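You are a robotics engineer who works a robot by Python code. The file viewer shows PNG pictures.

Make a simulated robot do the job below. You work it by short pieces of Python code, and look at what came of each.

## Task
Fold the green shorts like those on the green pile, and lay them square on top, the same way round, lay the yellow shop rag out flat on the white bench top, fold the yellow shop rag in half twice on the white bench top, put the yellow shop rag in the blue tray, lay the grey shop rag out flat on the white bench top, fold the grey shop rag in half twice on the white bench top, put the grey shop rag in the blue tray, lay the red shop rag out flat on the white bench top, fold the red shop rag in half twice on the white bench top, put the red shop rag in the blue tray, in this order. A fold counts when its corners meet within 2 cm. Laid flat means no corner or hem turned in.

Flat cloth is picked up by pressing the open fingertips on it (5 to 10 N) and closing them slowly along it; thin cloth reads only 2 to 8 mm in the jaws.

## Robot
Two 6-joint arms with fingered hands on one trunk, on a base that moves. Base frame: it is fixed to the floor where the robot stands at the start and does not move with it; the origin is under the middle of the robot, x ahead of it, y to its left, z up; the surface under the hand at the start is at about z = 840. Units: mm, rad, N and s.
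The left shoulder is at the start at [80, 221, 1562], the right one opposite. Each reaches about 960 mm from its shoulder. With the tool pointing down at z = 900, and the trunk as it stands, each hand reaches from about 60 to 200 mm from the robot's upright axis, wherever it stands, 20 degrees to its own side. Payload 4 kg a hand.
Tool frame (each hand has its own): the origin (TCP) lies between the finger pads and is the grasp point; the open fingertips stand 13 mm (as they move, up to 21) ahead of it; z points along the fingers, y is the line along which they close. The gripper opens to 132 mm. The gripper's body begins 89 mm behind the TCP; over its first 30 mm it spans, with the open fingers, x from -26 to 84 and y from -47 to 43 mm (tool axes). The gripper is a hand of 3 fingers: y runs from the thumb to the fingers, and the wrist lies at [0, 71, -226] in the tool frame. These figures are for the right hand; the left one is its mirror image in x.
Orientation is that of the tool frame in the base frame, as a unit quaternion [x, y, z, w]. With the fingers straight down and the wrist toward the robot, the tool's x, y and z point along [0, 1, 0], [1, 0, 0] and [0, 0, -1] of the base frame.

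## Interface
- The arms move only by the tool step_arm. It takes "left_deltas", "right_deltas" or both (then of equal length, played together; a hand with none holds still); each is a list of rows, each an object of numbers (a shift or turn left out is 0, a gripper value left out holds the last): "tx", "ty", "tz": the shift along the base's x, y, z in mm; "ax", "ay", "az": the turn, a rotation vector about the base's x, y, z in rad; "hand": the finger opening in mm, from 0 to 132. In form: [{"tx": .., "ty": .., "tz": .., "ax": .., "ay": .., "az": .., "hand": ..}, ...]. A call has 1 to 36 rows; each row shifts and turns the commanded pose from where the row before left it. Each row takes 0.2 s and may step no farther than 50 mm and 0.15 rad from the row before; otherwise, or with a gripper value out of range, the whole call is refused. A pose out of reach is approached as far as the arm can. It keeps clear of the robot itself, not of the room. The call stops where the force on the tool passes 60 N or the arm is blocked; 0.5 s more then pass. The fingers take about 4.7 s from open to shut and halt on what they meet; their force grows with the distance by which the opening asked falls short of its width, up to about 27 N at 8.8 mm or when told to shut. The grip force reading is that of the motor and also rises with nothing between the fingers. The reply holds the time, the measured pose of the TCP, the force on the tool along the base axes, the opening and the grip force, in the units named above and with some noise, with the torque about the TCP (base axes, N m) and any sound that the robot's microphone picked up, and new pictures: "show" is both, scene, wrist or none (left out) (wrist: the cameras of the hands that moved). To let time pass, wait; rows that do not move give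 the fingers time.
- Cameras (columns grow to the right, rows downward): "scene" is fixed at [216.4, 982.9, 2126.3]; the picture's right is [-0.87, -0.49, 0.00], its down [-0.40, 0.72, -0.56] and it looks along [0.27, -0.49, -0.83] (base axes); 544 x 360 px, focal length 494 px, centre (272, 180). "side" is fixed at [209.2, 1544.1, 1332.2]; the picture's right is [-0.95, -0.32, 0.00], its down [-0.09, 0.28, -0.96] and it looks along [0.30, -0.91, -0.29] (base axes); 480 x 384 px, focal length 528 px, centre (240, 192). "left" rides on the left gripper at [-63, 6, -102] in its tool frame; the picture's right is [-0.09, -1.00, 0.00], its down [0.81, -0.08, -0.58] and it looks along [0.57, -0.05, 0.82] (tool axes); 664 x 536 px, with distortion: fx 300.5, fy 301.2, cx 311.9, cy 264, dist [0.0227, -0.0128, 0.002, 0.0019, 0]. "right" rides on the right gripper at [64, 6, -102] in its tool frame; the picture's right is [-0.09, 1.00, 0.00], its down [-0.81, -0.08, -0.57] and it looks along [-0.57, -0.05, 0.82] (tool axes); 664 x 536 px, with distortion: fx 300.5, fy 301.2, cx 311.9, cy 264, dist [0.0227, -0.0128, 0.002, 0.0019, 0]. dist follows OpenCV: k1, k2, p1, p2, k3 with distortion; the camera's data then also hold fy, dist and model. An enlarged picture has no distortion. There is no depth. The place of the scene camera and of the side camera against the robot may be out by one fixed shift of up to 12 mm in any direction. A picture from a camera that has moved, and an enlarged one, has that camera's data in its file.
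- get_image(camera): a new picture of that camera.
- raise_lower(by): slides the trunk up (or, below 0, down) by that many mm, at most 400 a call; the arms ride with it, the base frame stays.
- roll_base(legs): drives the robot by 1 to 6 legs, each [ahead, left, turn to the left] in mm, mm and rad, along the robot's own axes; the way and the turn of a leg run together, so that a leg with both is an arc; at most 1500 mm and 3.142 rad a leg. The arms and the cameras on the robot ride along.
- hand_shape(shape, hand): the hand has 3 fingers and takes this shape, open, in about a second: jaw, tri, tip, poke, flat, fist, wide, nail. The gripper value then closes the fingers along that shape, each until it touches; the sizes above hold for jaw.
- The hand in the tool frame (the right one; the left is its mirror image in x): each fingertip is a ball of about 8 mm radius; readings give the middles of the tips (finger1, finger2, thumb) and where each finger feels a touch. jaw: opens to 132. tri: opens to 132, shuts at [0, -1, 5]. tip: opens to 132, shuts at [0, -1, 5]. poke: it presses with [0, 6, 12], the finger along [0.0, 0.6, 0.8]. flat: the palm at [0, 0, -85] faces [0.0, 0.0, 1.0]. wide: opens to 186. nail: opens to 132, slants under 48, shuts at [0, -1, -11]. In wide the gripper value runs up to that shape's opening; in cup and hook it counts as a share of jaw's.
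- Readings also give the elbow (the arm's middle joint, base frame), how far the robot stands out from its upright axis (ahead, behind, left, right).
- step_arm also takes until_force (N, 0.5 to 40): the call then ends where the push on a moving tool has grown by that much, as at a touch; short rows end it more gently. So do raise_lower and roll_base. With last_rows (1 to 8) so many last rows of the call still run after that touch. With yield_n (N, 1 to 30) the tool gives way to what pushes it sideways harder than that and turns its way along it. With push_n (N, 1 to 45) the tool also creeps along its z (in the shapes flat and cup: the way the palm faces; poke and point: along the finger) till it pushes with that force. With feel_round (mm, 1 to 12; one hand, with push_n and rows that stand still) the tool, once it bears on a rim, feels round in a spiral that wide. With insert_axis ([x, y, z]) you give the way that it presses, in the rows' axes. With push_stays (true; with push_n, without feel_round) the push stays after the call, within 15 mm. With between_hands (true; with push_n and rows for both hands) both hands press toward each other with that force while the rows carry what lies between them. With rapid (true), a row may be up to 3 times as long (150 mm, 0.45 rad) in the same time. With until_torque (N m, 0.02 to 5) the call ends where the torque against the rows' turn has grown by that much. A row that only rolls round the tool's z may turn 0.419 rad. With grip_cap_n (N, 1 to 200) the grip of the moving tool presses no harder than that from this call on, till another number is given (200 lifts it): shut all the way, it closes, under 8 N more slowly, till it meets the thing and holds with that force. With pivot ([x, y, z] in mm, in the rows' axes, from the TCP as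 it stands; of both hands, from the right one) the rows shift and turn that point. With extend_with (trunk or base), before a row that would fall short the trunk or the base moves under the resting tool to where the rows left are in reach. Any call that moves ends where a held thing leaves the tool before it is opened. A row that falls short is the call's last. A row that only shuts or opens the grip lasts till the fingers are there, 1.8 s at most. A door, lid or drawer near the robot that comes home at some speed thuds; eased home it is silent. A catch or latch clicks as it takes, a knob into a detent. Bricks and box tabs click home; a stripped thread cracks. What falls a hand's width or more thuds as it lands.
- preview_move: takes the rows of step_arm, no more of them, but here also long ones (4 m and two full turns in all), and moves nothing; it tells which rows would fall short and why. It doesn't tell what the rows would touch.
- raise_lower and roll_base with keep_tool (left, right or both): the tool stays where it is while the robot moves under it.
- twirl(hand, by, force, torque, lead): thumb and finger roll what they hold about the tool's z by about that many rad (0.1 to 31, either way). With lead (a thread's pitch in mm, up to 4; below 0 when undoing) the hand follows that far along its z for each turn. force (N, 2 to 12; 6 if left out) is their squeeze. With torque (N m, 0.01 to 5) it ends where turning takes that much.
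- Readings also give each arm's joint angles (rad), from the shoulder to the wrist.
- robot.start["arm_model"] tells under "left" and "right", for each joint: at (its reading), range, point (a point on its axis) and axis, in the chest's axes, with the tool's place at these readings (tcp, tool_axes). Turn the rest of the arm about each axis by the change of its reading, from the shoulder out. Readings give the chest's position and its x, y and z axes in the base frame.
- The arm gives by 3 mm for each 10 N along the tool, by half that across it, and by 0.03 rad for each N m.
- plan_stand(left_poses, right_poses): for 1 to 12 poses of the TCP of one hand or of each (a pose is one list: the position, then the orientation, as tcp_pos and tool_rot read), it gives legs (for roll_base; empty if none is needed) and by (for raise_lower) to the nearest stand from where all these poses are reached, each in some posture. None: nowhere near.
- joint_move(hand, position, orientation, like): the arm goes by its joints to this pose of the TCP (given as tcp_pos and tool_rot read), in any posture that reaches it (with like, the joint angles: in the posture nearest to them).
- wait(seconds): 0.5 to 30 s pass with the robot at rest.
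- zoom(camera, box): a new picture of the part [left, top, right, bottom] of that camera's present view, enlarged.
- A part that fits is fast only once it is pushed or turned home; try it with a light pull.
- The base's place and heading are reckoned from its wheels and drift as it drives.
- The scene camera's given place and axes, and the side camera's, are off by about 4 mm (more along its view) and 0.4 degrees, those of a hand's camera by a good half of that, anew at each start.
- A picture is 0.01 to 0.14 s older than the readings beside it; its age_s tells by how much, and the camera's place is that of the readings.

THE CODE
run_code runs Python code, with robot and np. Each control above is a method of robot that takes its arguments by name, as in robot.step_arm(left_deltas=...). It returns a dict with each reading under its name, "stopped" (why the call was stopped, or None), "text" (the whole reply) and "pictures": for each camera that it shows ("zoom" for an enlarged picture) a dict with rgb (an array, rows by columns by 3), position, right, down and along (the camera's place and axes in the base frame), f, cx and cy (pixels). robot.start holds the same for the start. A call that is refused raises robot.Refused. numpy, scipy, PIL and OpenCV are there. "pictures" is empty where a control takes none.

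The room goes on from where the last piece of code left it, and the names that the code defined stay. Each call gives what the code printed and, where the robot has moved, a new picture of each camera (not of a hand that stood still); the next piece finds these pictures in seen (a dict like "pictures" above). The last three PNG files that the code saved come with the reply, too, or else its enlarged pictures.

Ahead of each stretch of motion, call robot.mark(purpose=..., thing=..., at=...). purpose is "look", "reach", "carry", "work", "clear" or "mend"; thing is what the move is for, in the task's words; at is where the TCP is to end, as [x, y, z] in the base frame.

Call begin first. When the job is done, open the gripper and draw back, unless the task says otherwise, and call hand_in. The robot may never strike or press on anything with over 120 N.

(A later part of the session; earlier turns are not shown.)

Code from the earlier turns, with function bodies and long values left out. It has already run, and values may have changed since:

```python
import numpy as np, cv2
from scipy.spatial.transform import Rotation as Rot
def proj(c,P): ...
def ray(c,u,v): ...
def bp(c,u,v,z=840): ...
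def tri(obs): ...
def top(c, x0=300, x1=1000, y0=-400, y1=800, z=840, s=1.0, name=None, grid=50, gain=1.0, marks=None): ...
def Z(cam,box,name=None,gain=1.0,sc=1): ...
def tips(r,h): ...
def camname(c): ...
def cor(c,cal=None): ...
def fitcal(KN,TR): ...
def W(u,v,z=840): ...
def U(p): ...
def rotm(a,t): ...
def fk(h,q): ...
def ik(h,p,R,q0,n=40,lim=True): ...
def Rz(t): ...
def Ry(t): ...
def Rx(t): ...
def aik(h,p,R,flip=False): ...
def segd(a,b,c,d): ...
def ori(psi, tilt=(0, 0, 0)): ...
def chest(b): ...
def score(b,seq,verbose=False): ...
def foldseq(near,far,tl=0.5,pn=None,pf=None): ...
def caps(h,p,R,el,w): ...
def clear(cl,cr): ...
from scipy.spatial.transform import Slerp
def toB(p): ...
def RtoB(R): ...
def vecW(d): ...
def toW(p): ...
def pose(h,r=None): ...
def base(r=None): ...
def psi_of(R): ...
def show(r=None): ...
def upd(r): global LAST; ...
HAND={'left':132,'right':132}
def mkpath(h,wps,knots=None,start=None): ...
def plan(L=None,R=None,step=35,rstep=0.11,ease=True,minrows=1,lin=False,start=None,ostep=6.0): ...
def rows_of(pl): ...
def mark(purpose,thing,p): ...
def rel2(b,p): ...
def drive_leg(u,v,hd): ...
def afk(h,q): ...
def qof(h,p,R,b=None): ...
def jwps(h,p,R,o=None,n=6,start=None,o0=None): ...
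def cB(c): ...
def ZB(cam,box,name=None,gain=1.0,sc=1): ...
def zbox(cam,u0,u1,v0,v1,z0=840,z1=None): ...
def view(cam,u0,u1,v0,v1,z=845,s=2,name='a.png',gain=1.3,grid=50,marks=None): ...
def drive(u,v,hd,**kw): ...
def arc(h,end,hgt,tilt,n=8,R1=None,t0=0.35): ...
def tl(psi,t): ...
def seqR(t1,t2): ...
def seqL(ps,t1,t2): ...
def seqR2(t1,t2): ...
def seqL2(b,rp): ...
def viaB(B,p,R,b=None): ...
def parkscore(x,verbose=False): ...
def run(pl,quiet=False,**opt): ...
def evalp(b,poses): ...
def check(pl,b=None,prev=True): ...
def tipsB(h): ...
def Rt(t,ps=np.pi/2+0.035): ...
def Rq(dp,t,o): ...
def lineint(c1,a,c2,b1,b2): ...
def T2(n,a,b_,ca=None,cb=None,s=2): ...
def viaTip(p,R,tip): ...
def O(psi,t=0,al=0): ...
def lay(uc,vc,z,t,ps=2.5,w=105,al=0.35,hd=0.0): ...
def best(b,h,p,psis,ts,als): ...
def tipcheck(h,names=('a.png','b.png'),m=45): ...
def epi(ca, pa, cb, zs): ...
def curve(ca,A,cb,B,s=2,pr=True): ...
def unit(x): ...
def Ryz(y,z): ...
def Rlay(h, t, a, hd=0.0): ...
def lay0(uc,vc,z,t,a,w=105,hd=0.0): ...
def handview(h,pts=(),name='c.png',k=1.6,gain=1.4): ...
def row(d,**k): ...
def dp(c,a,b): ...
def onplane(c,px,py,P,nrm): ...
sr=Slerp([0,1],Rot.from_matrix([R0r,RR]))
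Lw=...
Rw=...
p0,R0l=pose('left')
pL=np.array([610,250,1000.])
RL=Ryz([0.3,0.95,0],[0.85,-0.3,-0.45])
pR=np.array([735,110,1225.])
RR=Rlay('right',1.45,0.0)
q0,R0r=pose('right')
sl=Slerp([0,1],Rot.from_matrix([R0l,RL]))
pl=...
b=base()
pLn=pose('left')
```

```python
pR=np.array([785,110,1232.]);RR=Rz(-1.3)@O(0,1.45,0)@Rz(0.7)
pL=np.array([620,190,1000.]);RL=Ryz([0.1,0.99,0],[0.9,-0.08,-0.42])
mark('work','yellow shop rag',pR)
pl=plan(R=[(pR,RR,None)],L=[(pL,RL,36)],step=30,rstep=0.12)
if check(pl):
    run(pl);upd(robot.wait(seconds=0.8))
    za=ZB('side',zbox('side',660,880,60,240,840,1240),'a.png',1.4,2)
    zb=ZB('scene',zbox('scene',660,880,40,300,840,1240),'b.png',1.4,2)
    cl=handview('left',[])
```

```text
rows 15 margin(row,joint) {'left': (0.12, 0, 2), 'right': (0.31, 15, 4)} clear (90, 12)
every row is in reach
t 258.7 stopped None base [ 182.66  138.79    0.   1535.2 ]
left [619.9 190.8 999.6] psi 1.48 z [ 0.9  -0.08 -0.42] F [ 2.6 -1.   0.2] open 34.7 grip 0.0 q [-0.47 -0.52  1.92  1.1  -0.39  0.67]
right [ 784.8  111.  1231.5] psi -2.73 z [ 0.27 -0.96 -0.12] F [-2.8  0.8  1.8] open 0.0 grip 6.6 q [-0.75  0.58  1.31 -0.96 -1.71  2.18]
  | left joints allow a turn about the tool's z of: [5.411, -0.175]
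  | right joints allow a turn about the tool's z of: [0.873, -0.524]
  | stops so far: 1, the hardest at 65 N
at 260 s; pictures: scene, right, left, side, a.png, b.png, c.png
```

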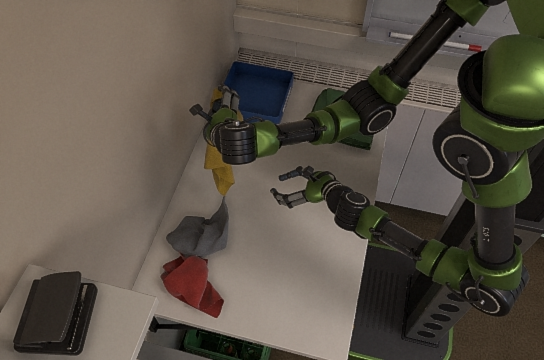

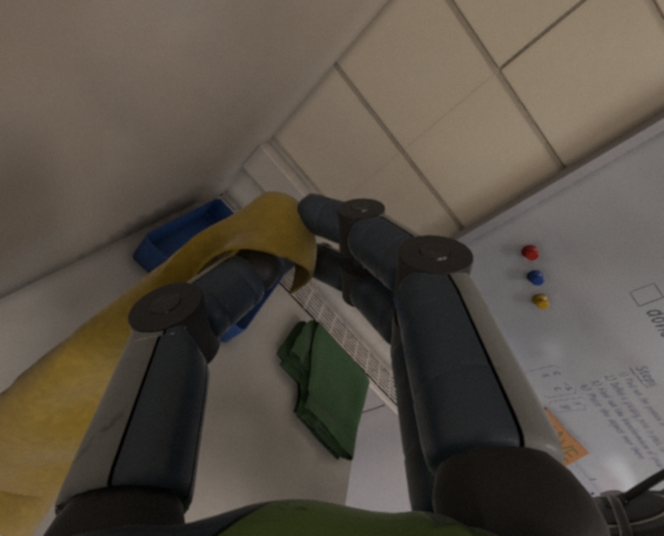

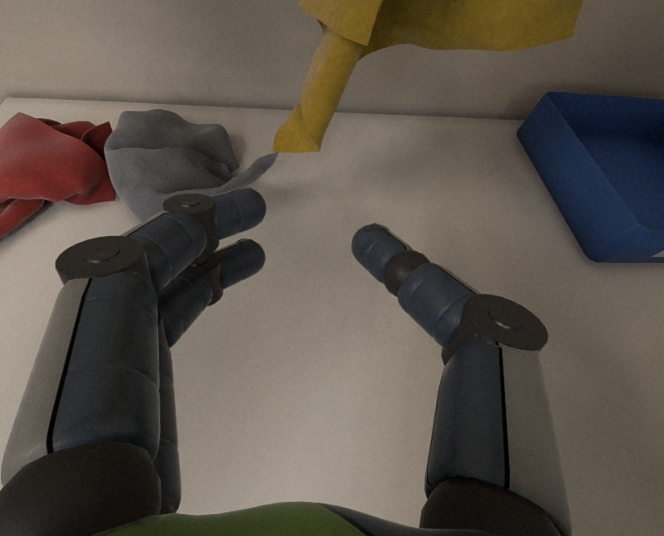

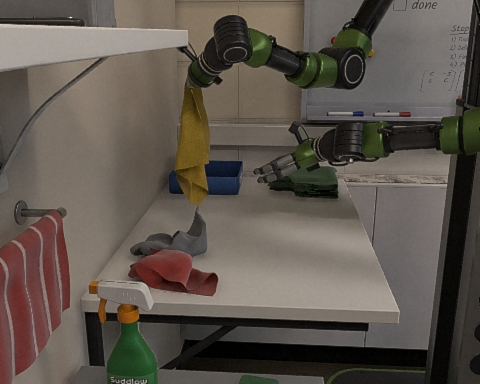

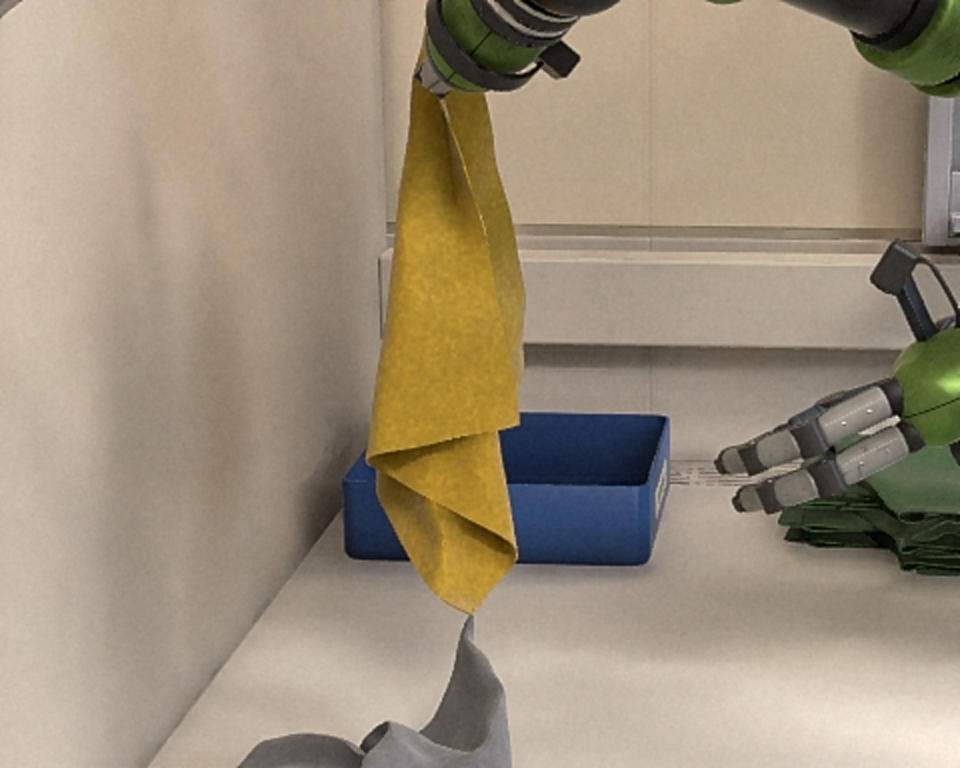

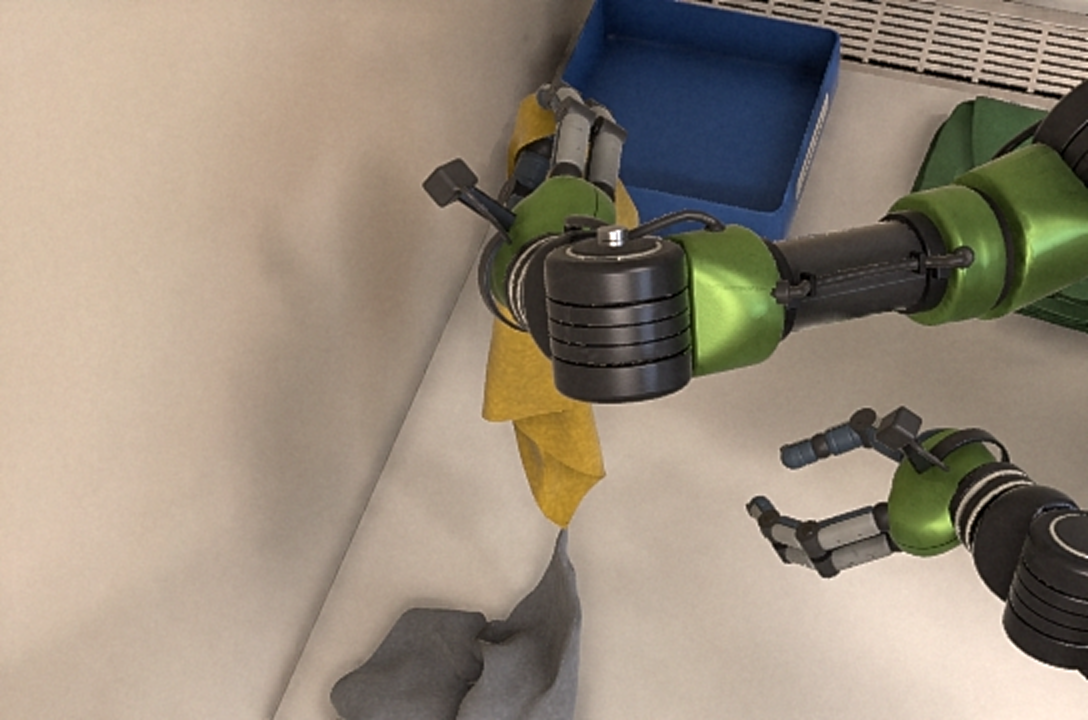

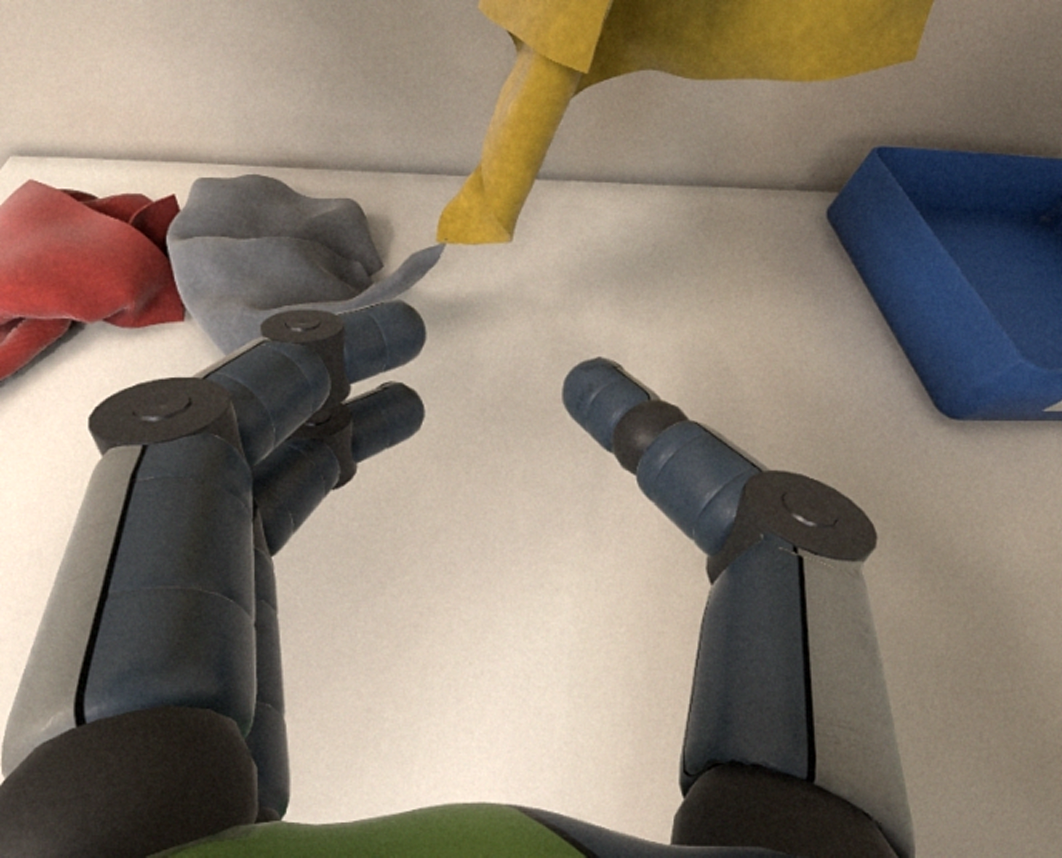

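```python
zs=ZB('side',zbox('side',740,870,130,170,900,1060),'a.png',1.5,2)
zl=ZB('left',[270,0,420,120],'b.png',1.6,1.5)
Wc,e_=tri([(za,519/2,425/2),(cl,588/1.6,73/1.6)]);print(Wc,e_)
print('fold',tri([(za,368/2,459/2),(cl,480/1.6,8/1.6),(zb,484/2,418/2)]))
print('pleat',tri([(za,517/2,558/2),(cl,513/1.6,241/1.6),(zb,605/2,475/2)]))
print('S',tri([(za,470/2,616/2),(cl,445/1.6,244/1.6),(zb,563/2,528/2)]))
```

```text
[ 758.   151.6 1010.6] [0.5, 0.5]
fold (array([838.5, 189. , 999.1]), [0.7, 0.9, 1.3])
pleat (array([757.7, 172.5, 935.4]), [1.9, 2.2, 1.6])
S (array([780.4, 208.4, 911.9]), [1.7, 1.5, 1.9])
at 260 s; pictures: a.png, b.png
```

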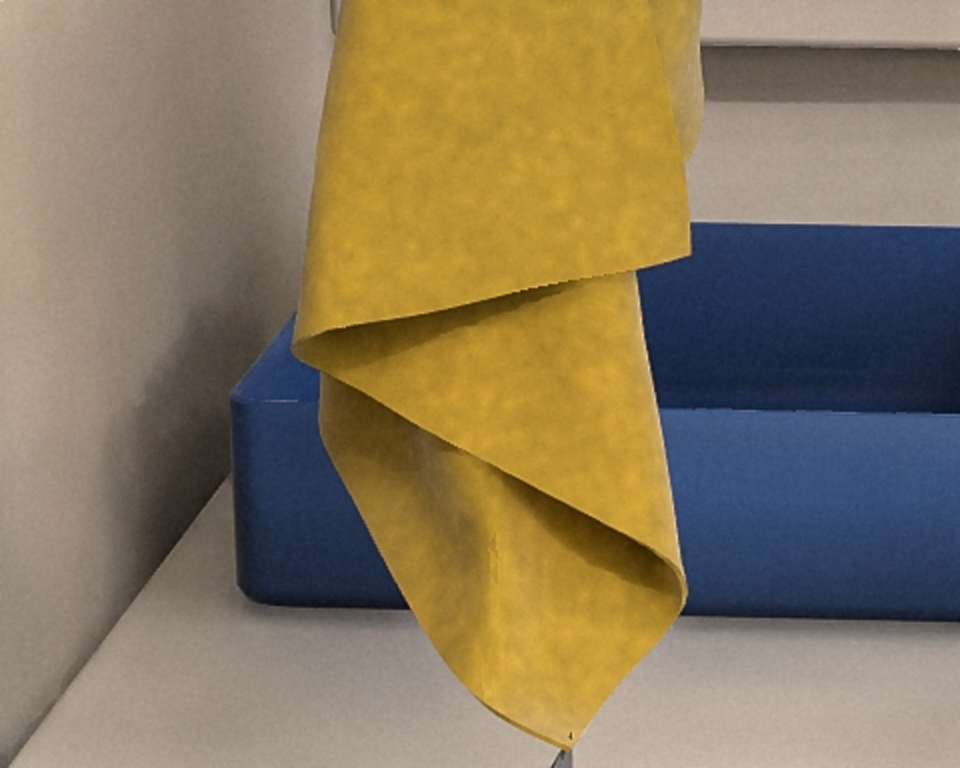

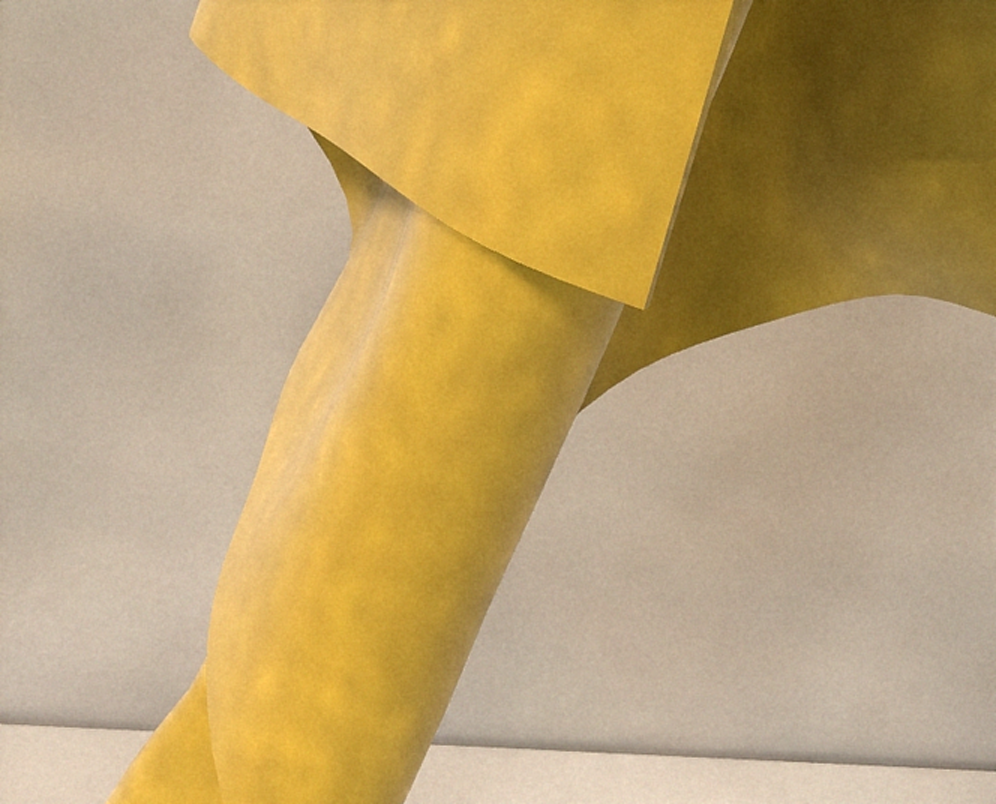

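```python
k=2/1.5
sc=lambda P:[(x*k,y*k) for x,y in P]
print('up');eu=curve(zs,[(690,255),(688,200),(680,140),(665,80)],zl,sc([(648,308),(668,235),(690,160),(712,80),(735,0)]))
print('bottom');eb=curve(zs,[(690,255),(660,263),(635,270),(600,276),(560,284),(480,300),(400,317)],zl,sc([(645,308),(590,290),(530,267),(480,243),(430,215),(370,172),(310,130),(230,75),(190,37)]))
print('pleat front');ep=curve(zs,[(636,275),(645,350),(660,450),(678,560)],zl,sc([(540,280),(470,450),(400,620),(340,790)]))
print('pleat right');ep=curve(zs,[(610,275),(620,350),(635,450)],zl,sc([(622,305),(560,450),(490,610),(410,790)]))
```

```text
up
[690.0, 255.0] [[758.2, 151.4, 1011.1]]
[688.0, 200.0] [[758.6, 150.3, 1023.3]]
[680.0, 140.0] []
[665.0, 80.0] []
bottom
[690.0, 255.0] [[755.9, 169.6, 1015.6]]
[660.0, 263.0] [[762.2, 171.7, 1014.2]]
[635.0, 270.0] [[767.6, 172.4, 1012.7]]
[600.0, 276.0] [[774.8, 176.0, 1012.1]]
[560.0, 284.0] [[783.1, 179.4, 1011.0]]
[480.0, 300.0] [[799.6, 186.4, 1008.8]]
[400.0, 317.0] [[816.4, 190.5, 1005.7]]
pleat front
[636.0, 275.0] [[769.2, 159.3, 1008.2]]
[645.0, 350.0] [[766.8, 164.3, 992.6]]
[660.0, 450.0] [[763.0, 170.9, 971.7]]
[678.0, 560.0] []
pleat right
[610.0, 275.0] [[776.5, 148.8, 1005.4]]
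[620.0, 350.0] [[773.9, 153.6, 989.6]]
[635.0, 450.0] [[770.0, 160.5, 968.6]]
at 260 s; pictures: none, as the robot has not moved
```

```python
b=base();pLn=pose('left')
for p in [(770,170,1232),(750,200,1232),(730,220,1232)]:
  for yaw in (-1.3,-1.5,-1.7):
    res=[]
    for t in (1.3,1.5):
      for roll in (0.7,0.9,1.1):
        R_=Rz(yaw)@O(0,t,0)@Rz(roll)
        o,cl_=evalp(b,{'left':pLn,'right':(np.array(p,float),R_)})
        res.append((round(min(float(o['right'][1]),cl_/200),2),t,roll,o['right'][0].round(2).tolist(),round(cl_)))
    print(p,yaw,max(res))
for hd in (0,0.2,0.4,0.6):
    for pit in (-0.1,-0.3):
        z=np.array([np.cos(pit)*np.cos(hd),np.cos(pit)*np.sin(hd),np.sin(pit)]);R_=Ryz([-np.sin(hd),np.cos(hd),0],z)
        o,cl_=evalp(b,{'left':(np.array([765,160,1027.]),R_),'right':pose('right')});print(hd,pit,o['left'][0].round(2),round(o['left'][1],2),round(cl_))
```

```text
(770, 170, 1232) -1.3 (0.39, 1.3, 1.1, [-0.83, 0.63, 1.25, -1.04, -1.59, 2.62], 105)
(770, 170, 1232) -1.5 (0.28, 1.5, 0.9, [-0.82, 0.82, 0.8, -1.1, -1.73, 2.65], 125)
(770, 170, 1232) -1.7 (0.18, 1.3, 0.7, [-0.75, 0.97, 0.68, -0.82, -1.83, 2.71], 171)
(750, 200, 1232) -1.3 (0.34, 1.3, 1.1, [-0.89, 0.66, 1.19, -1.06, -1.63, 2.66], 108)
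(750, 200, 1232) -1.5 (0.24, 1.3, 0.9, [-0.85, 0.82, 0.94, -0.96, -1.77, 2.69], 134)
(750, 200, 1232) -1.7 (0.13, 1.3, 0.7, [-0.8, 1.01, 0.6, -0.8, -1.84, 2.78], 183)
(730, 220, 1232) -1.3 (0.31, 1.3, 1.1, [-0.94, 0.67, 1.17, -1.07, -1.66, 2.69], 102)
(730, 220, 1232) -1.5 (0.21, 1.3, 0.9, [-0.9, 0.83, 0.92, -0.96, -1.8, 2.72], 130)
(730, 220, 1232) -1.7 (0.12, 1.3, 0.7, [-0.84, 1.02, 0.58, -0.79, -1.86, 2.82], 173)
0 -0.1 [-0.42 -0.14  1.5   2.02 -0.31 -0.43] 0.74 112
0 -0.3 [-0.41 -0.15  1.64  1.11 -0.34  0.61] 0.72 84
0.2 -0.1 [-0.57 -0.11  1.46 -2.7  -0.15 -1.94] 0.16 116
0.2 -0.3 [-0.55 -0.12  1.61 -0.18 -0.15  1.95] 0.77 74
0.4 -0.1 [-0.68 -0.04  1.39 -1.9  -0.4  -2.69] 0.31 94
0.4 -0.3 [-0.66 -0.06  1.54 -1.14 -0.36  2.96] 0.04 70
0.6 -0.1 [-0.76  0.07  1.27 -1.75 -0.67 -2.8 ] 0.21 73
0.6 -0.3 [-0.73  0.04  1.44 -1.31 -0.62 -3.1 ] -0.1 52
at 260 s; pictures: none, as the robot has not moved
```

```python
pR=np.array([775,185,1232.]);RR=Rz(-1.5)@O(0,1.45,0)@Rz(0.88)
z=unit([0.96,0.04,-0.27]);RL=Ryz([-0.04,1,0.1],z);pL=np.array([680,222,1035.])
mark('reach','yellow shop rag',[765,230,1027])
pl=plan(R=[(pR,RR,None)],L=[(pL,RL,24)],step=22,rstep=0.1)
if check(pl):
    run(pl);upd(robot.wait(seconds=0.8))
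    zs=ZB('side',zbox('side',730,860,200,240,900,1060),'a.png',1.5,2)
    cl=handview('left',[])
```

```text
rows 6 margin(row,joint) {'left': (0.56, 6, 2), 'right': (0.24, 6, 4)} clear (96, 1)
every row is in reach
t 261.4 stopped None base [ 182.95  139.13    0.   1535.2 ]
left [ 680.   222.1 1034.7] psi 1.59 z [ 0.96  0.04 -0.27] F [ 3.1 -1.   0.2] open 24.8 grip 0.0 q [-0.36 -0.43  1.89  1.08 -0.35  0.53]
right [ 775.4  185.  1231.9] psi -2.97 z [ 0.07 -0.99 -0.12] F [-2.8  0.9  1. ] open 0.0 grip 7.3 q [-0.83  0.87  0.77 -1.05 -1.73  2.67]
  | left joints allow a turn about the tool's z of: [5.236, 0.0]
  | right joints allow a turn about the tool's z of: [0.349, -0.698]
  | stops so far: 1, the hardest at 65 N
at 263 s; pictures: scene, right, left, side, a.png, c.png
```

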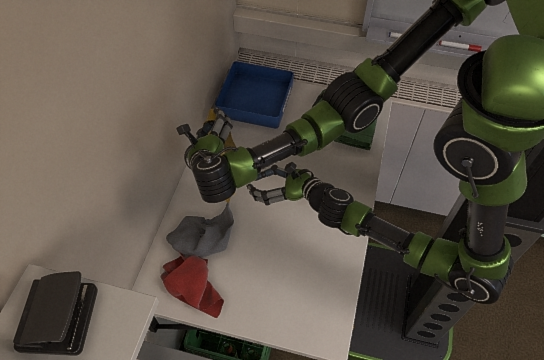

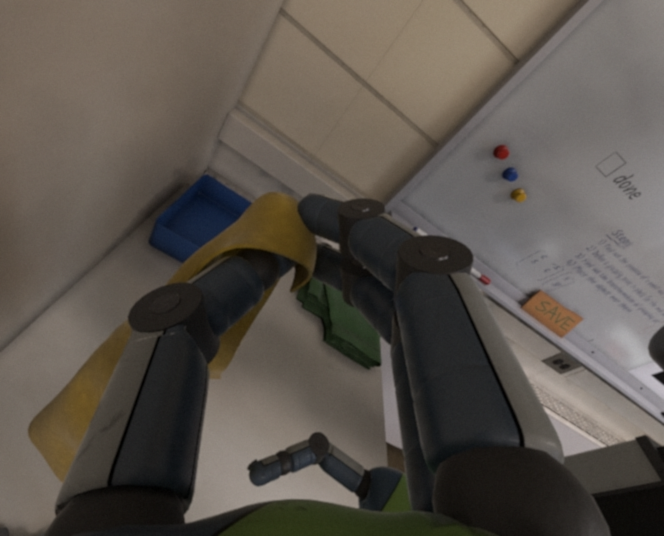

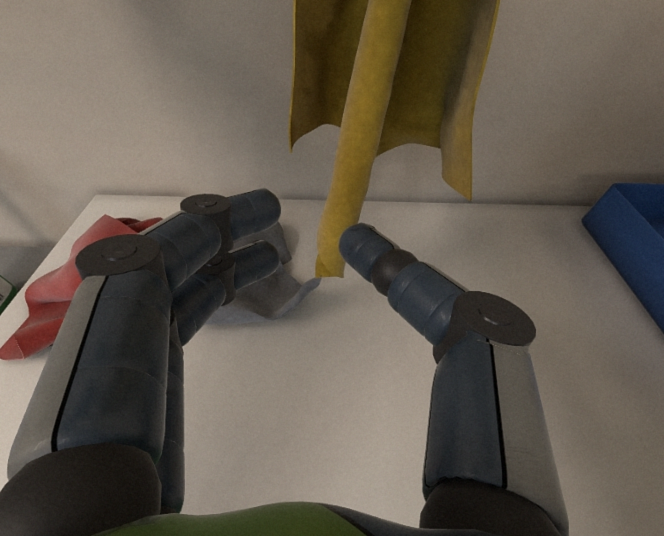

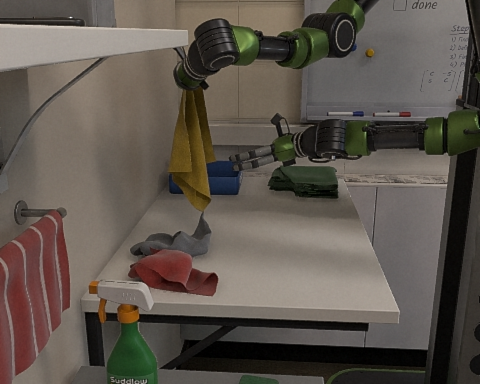

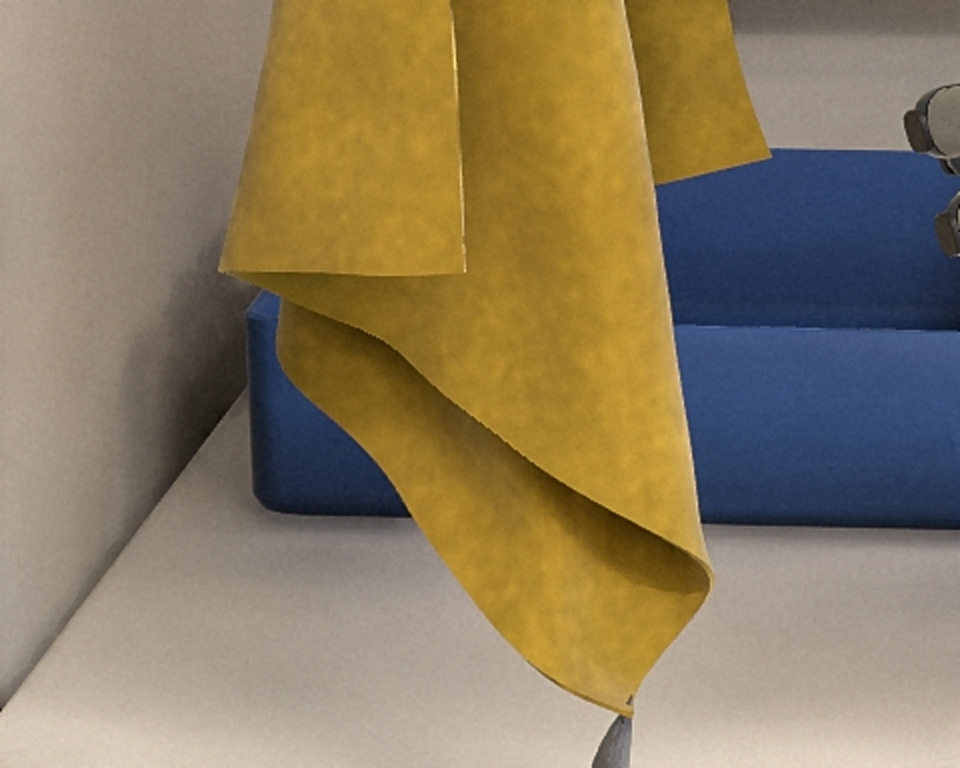

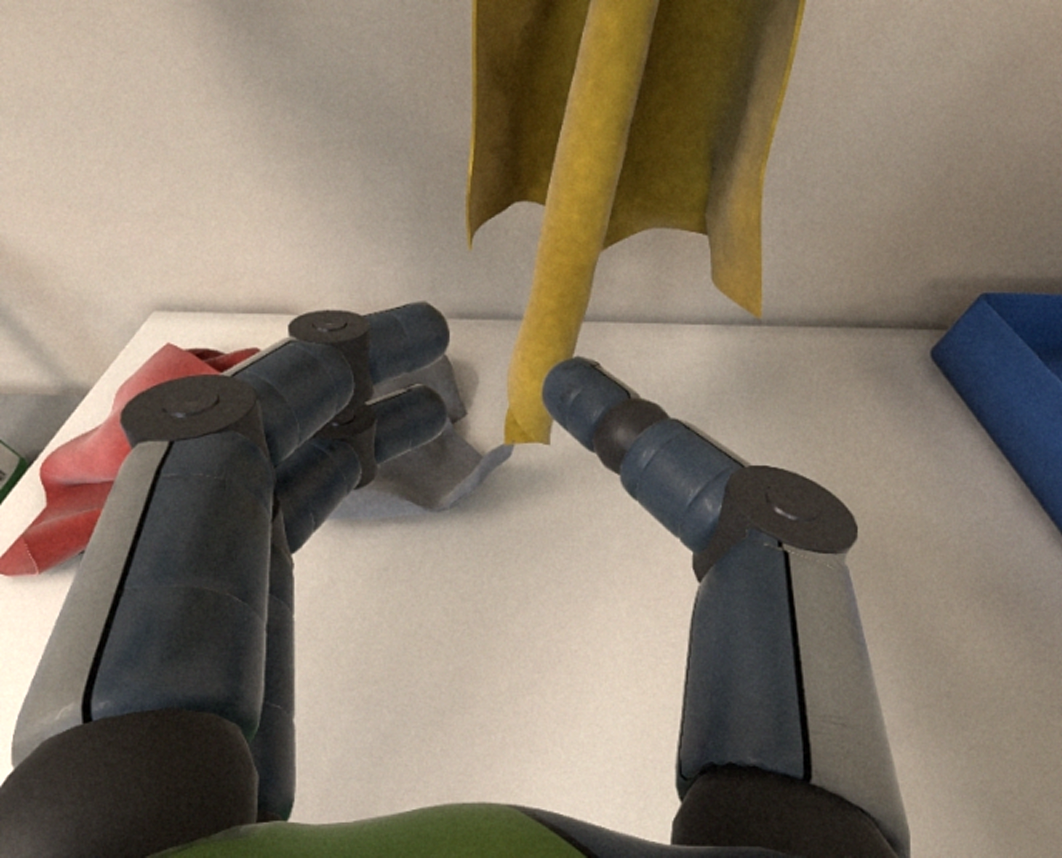

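```python
Wc,e_=tri([(zs,466/2,272/2),(cl,470/1.6,249/1.6)]);print(Wc,e_)
k=2/1.6;sc=lambda P:[(x*k,y*k) for x,y in P]
print('up');eu=curve(zs,[(462,180),(458,100),(454,20)],cl,sc([(470,249),(468,200),(472,120),(474,40),(473,0)]))
print('pleat');ep=curve(zs,[(640,80),(655,190),(672,320)],cl,sc([(625,0),(600,110),(575,220),(550,330),(530,440)]))
print('fold',tri([(zs,220/2,271/2),(cl,520/1.6,202/1.6)]),'D',tri([(zs,771/2,157/2),(cl,761/1.6,318/1.6)]))
```

```text
[ 793.8  239.8 1008.7] [2.8, 2.8]
up
[462.0, 180.0] [[795.6, 239.7, 1031.8]]
[458.0, 100.0] [[796.4, 237.9, 1049.1]]
[454.0, 20.0] [[797.0, 236.5, 1066.5]]
pleat
[640.0, 80.0] [[762.3, 198.2, 1045.3]]
[655.0, 190.0] [[759.0, 201.2, 1021.0]]
[672.0, 320.0] [[755.0, 204.8, 991.7]]
fold (array([ 852.7,  218.2, 1001.5]), [3.1, 3.1]) D (array([ 740.8,  131.3, 1011.7]), [0.0, 0.0])
at 263 s; pictures: none, as the robot has not moved
```

```python
hd=-0.42;pit=-0.1
z=np.array([np.cos(pit)*np.cos(hd),np.cos(pit)*np.sin(hd),np.sin(pit)]);RL=Ryz([-np.sin(hd),np.cos(hd),0],z)
Gp=np.array([812,235.5,1026.]);G=Gp-4.5*z
mark('reach','yellow shop rag',G)
pl=plan(L=[(G-np.array([50,-14,-6]),RL,22),(G,RL,20)],step=24,rstep=0.1)
if check(pl):
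    run(pl,quiet=True)
    cl=handview('left',[Gp],'b.png')
    zs=ZB('side',zbox('side',730,860,200,240,960,1080),'a.png',1.5,2)
```

```text
rows 10 margin(row,joint) {'left': (0.39, 3, 2)} clear (87, 10)
every row is in reach
at 266 s; pictures: scene, left, side, b.png, a.png
```

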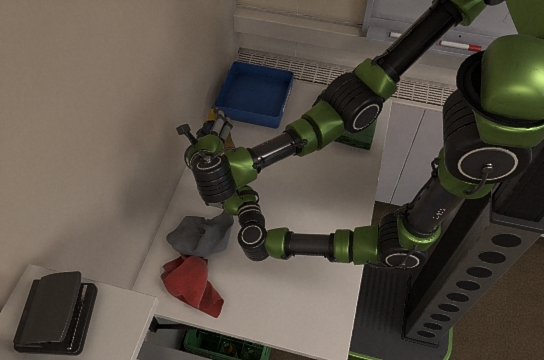

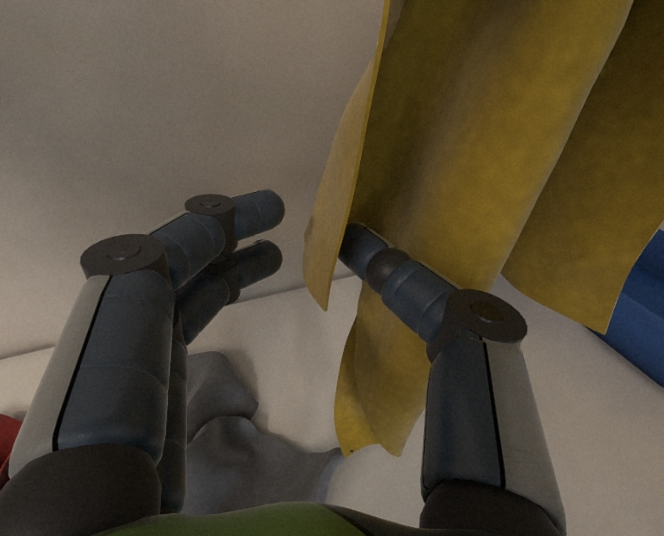

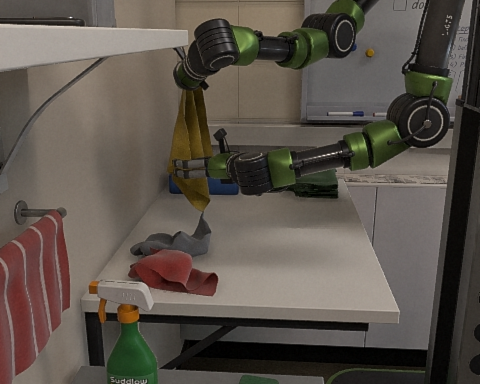

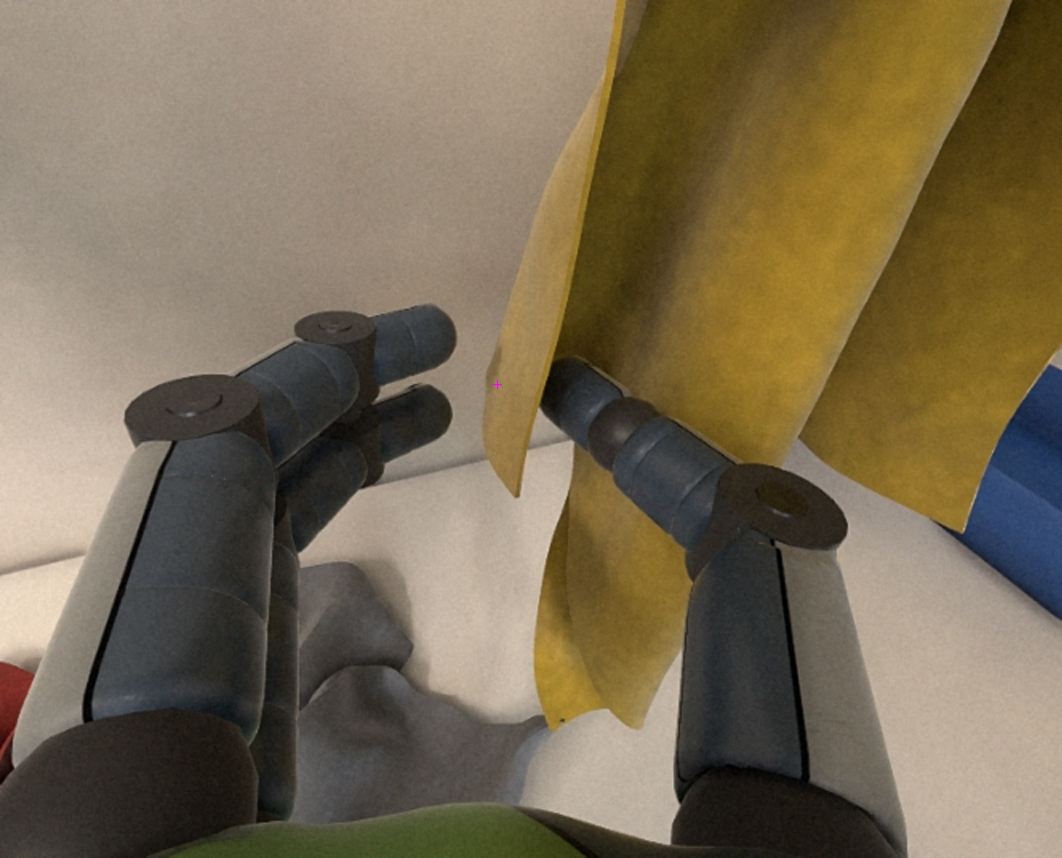

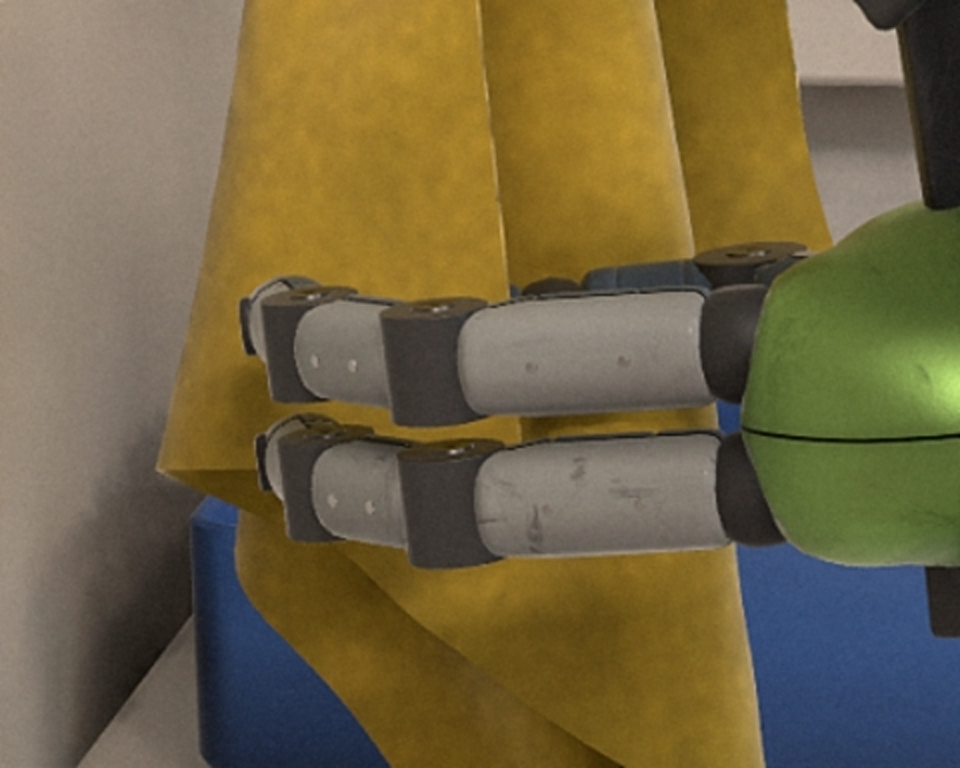

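```python
r=upd(robot.step_arm(left_deltas=[{'hand':0},{},{}],grip_cap_n=7));HAND['left']=0;show();print(r['left_fingertips'])
pL0,RL0=pose('left');pR0,RR0=pose('right')
pL=np.array([775,228,1135.]);pR=np.array([775,-6,1135.]);RL=Rlay('left',1.25,0.22);RR=Rlay('right',1.25,-0.22)
sl=Slerp([0,1],Rot.from_matrix([RL0,RL]));sr=Slerp([0,1],Rot.from_matrix([RR0,RR]))
Lw=[];Rw=[]
for f in (0.2,0.4,0.6,0.8,1.0):
    g=f**1.5
    l=pL0+(pL-pL0)*g;d0=pR0-pL0;d1=pR-pL
    d=unit(d0*(1-f)+d1*f)*(np.linalg.norm(d0)*(1-f)+np.linalg.norm(d1)*f)
    Lw.append((l,sl(g).as_matrix(),None));Rw.append((l+d,sr(f).as_matrix(),None))
pl=plan(L=Lw,R=Rw,step=30,rstep=0.12)
print(np.linalg.norm(pl['left'][0]-pl['right'][0],axis=1).round())
mark('carry','yellow shop rag',pL)
ok=check(pl)
```

```text
t 268.1 stopped None base [ 184.04  139.37    0.   1535.2 ]
left [ 807.9  237.1 1026.7] psi 1.15 z [ 0.91 -0.4  -0.1 ] F [ 3.2 -1.5  0.9] open 0.0 grip 6.9 q [ 0.09  0.02  1.34  1.57 -1.2  -0.14]
right [ 775.2  185.2 1231.8] psi -2.97 z [ 0.07 -0.99 -0.12] F [-2.7  1.   1. ] open 0.0 grip 7.8 q [-0.83  0.86  0.78 -1.05 -1.73  2.67]
  | left joints allow a turn about the tool's z of: [4.014, -1.571]
  | stops so far: 1, the hardest at 65 N
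[[-12.2, 5.1, 5.9], [12.1, 3.6, 6.5], [0.1, -6.6, 5.5]]
[214. 215. 216. 217. 218. 220. 221. 222. 223. 225. 226. 227. 228. 230.
 231. 232. 234. 234. 234.]
rows 18 margin(row,joint) {'left': (0.49, 18, 2), 'right': (0.24, 0, 4)} clear (34, 7)
every row is in reach
at 268 s; pictures: scene, left, side
```

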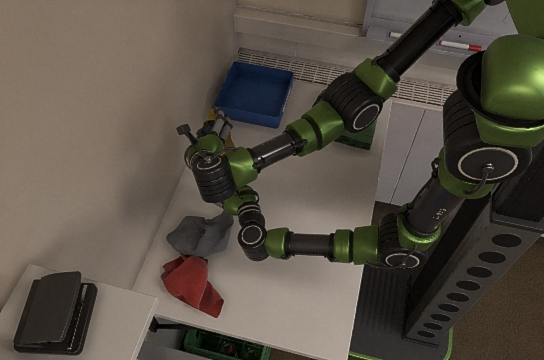

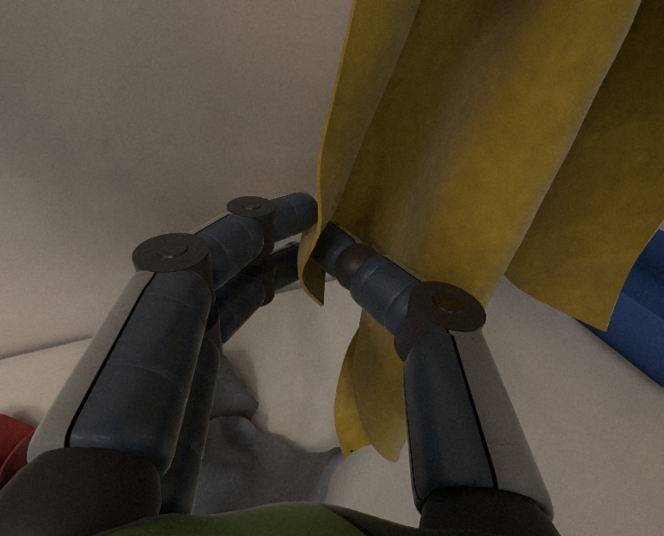

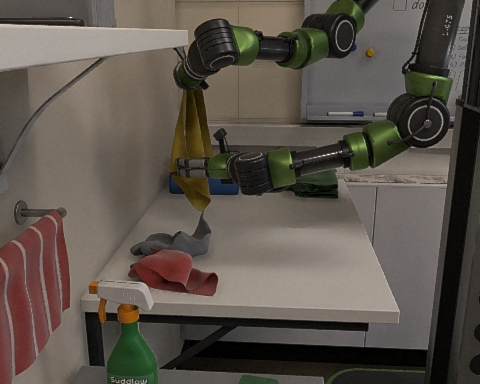

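```python
Lw=[];Rw=[]
for f in (0.2,0.4,0.6,0.8,1.0):
    g=f**1.3;ff=f**1.25
    l=pL0+(pL-pL0)*g;d0=pR0-pL0;d1=pR-pL
    d=unit(d0*(1-ff)+d1*ff)*(np.linalg.norm(d0)*(1-f)+np.linalg.norm(d1)*f)
    Lw.append((l,sl(g).as_matrix(),None));Rw.append((l+d,sr(min(1,f*1.25)).as_matrix(),None))
pl=plan(L=Lw,R=Rw,step=30,rstep=0.13)
if check(pl):
    run(pl);upd(robot.wait(seconds=0.6))
    za=ZB('side',zbox('side',660,900,0,240,840,1160),'a.png',1.4,2)
    zb=ZB('scene',zbox('scene',660,900,-40,300,840,1160),'b.png',1.4,2)
```

```text
rows 19 margin(row,joint) {'left': (0.49, 19, 2), 'right': (0.24, 0, 4)} clear (43, 7)
every row is in reach
t 275.0 stopped None base [ 182.82  137.41    0.   1535.2 ]
left [ 774.9  227.8 1135. ] psi 0.0 z [ 0.92 -0.22 -0.31] F [ 2.5 -3.9  4.7] open 0.0 grip 7.6 q [-0.24 -0.07  2.09  0.04 -1.46  0.06]
right [ 775.5   -7.1 1135.1] psi -0.02 z [ 0.92 -0.22 -0.31] F [-0.8  1.1  0.7] open 0.0 grip 6.7 q [-0.36 -0.03  2.05 -0.34 -1.57  0.48]
  | left joints allow a turn about the tool's z of: [3.142, -2.793]
  | right joints allow a turn about the tool's z of: [2.094, -3.84]
  | stops so far: 1, the hardest at 65 N
at 276 s; pictures: scene, right, left, side, a.png, b.png
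```

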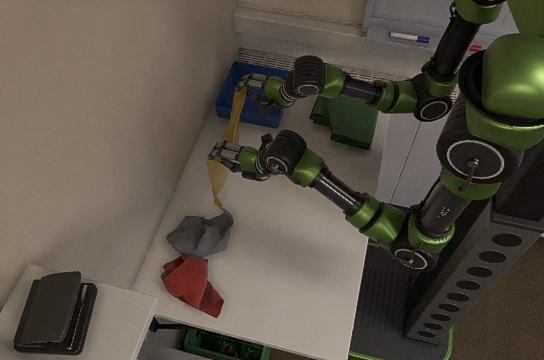

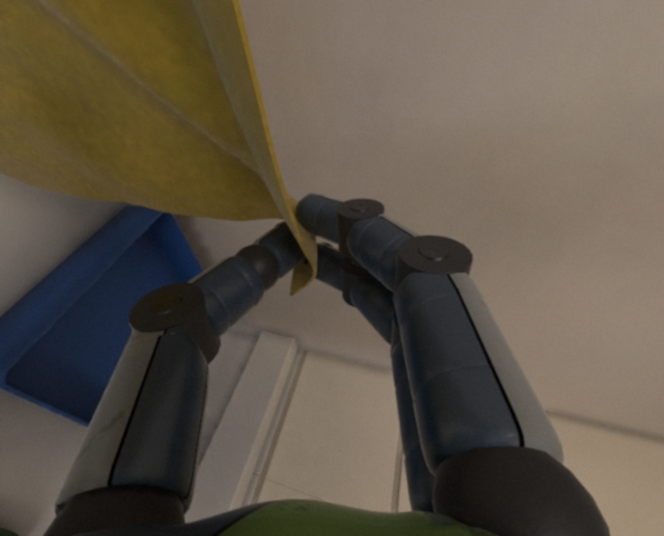

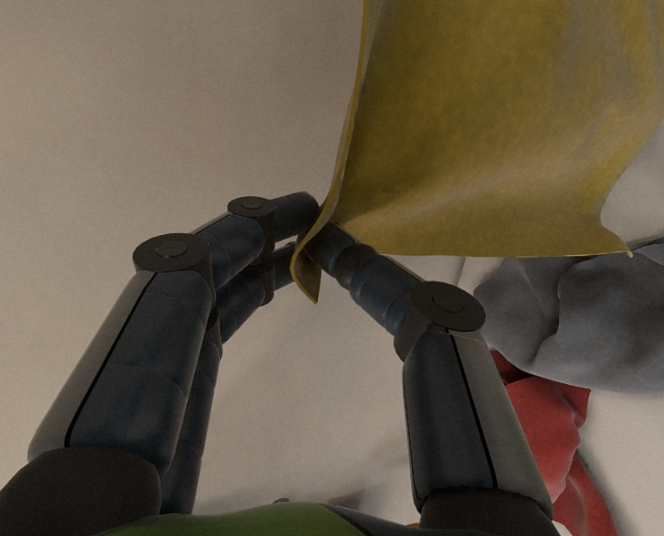

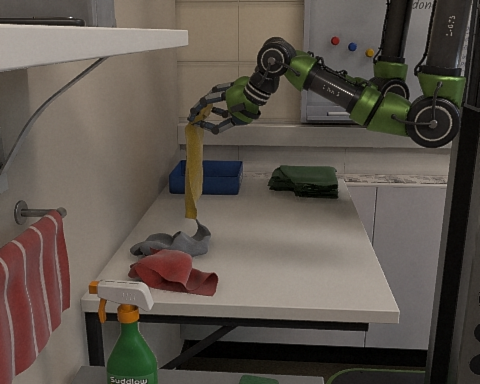

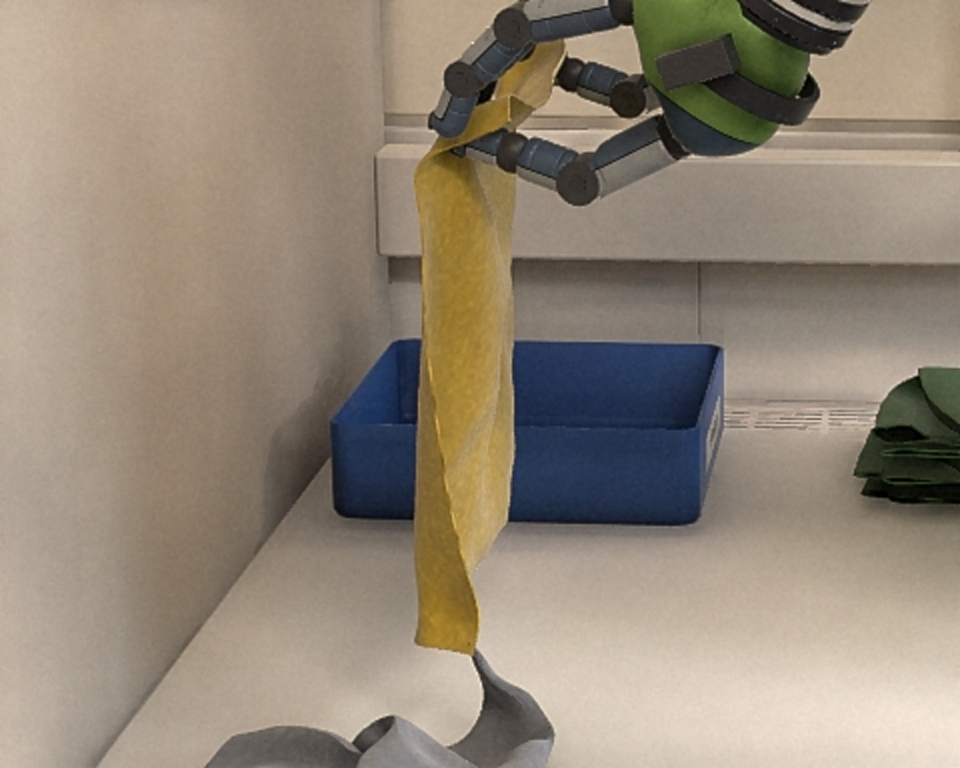

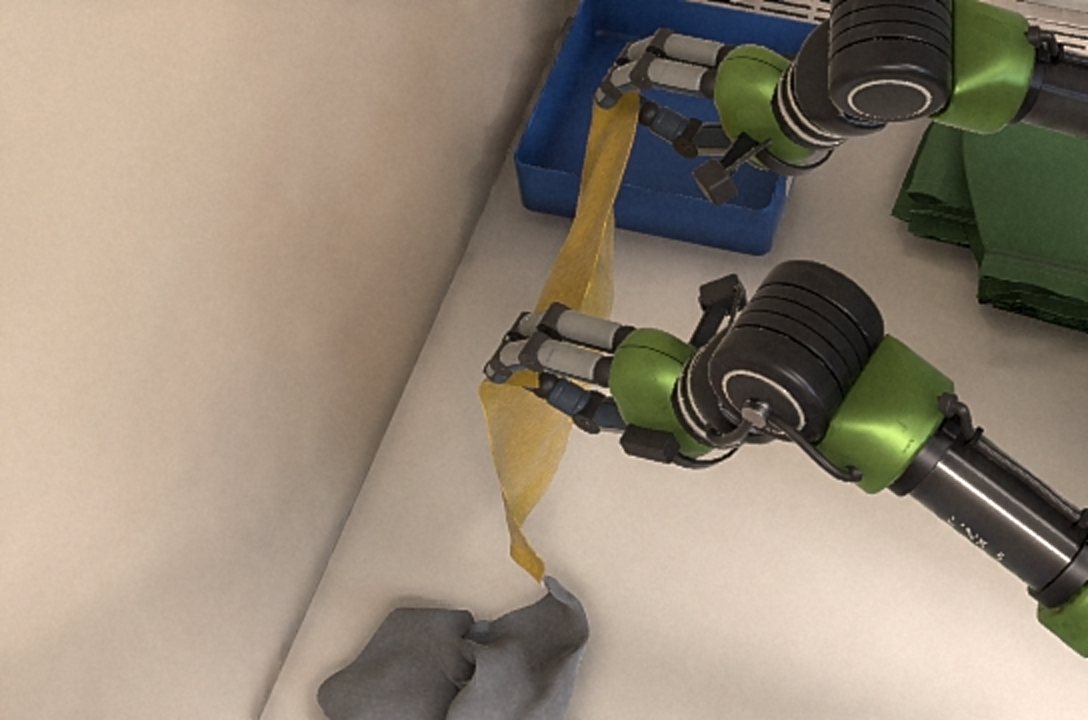

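```python
def trailpath(pts,vL,vR,aL,aR):
    Lw=[(np.array([u,vL,z],float),Rlay('left',t,aL),None) for u,z,t in pts]
    Rw=[(np.array([u,vR,z],float),Rlay('right',t,aR),None) for u,z,t in pts]
    return Lw,Rw
pts=[(720,1107,1.2),(640,1056,1.12),(560,985,1.03),(497,914,0.95),(456,871,0.9)]
Lw,Rw=trailpath(pts,230,-6,0.2,-0.22)
pl=plan(L=Lw,R=Rw,step=30)
mark('carry','yellow shop rag',Lw[-1][0])
if check(pl):
    run(pl)
    za=ZB('side',zbox('side',400,860,0,300,840,900),'a.png',1.4,2)
    c1=view('scene',360,950,-130,420,z=843,s=1.7,name='b.png',gain=1.2)
```

```text
rows 16 margin(row,joint) {'left': (0.37, 7, 2), 'right': (0.41, 7, 2)} clear (64, 4)
every row is in reach
t 281.3 stopped None base [ 180.44  137.4     0.   1535.2 ]
left [456.6 229.6 871.1] psi -0.0 z [ 0.77 -0.2  -0.61] F [ 1.8 -3.1  5.7] open 0.0 grip 7.3 q [-0.91 -0.66  1.88 -0.07 -0.99  0.79]
right [456.2  -5.9 871.7] psi 0.0 z [ 0.77 -0.22 -0.6 ] F [-1.   1.4  0.6] open 0.0 grip 6.6 q [-1.09 -0.58  1.85 -0.26 -1.34  1.31]
  | left joints allow a turn about the tool's z of: [4.014, -1.571]
  | right joints allow a turn about the tool's z of: [1.047, -1.222]
  | stops so far: 1, the hardest at 65 N
at 282 s; pictures: scene, right, left, side, a.png, b.png
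```

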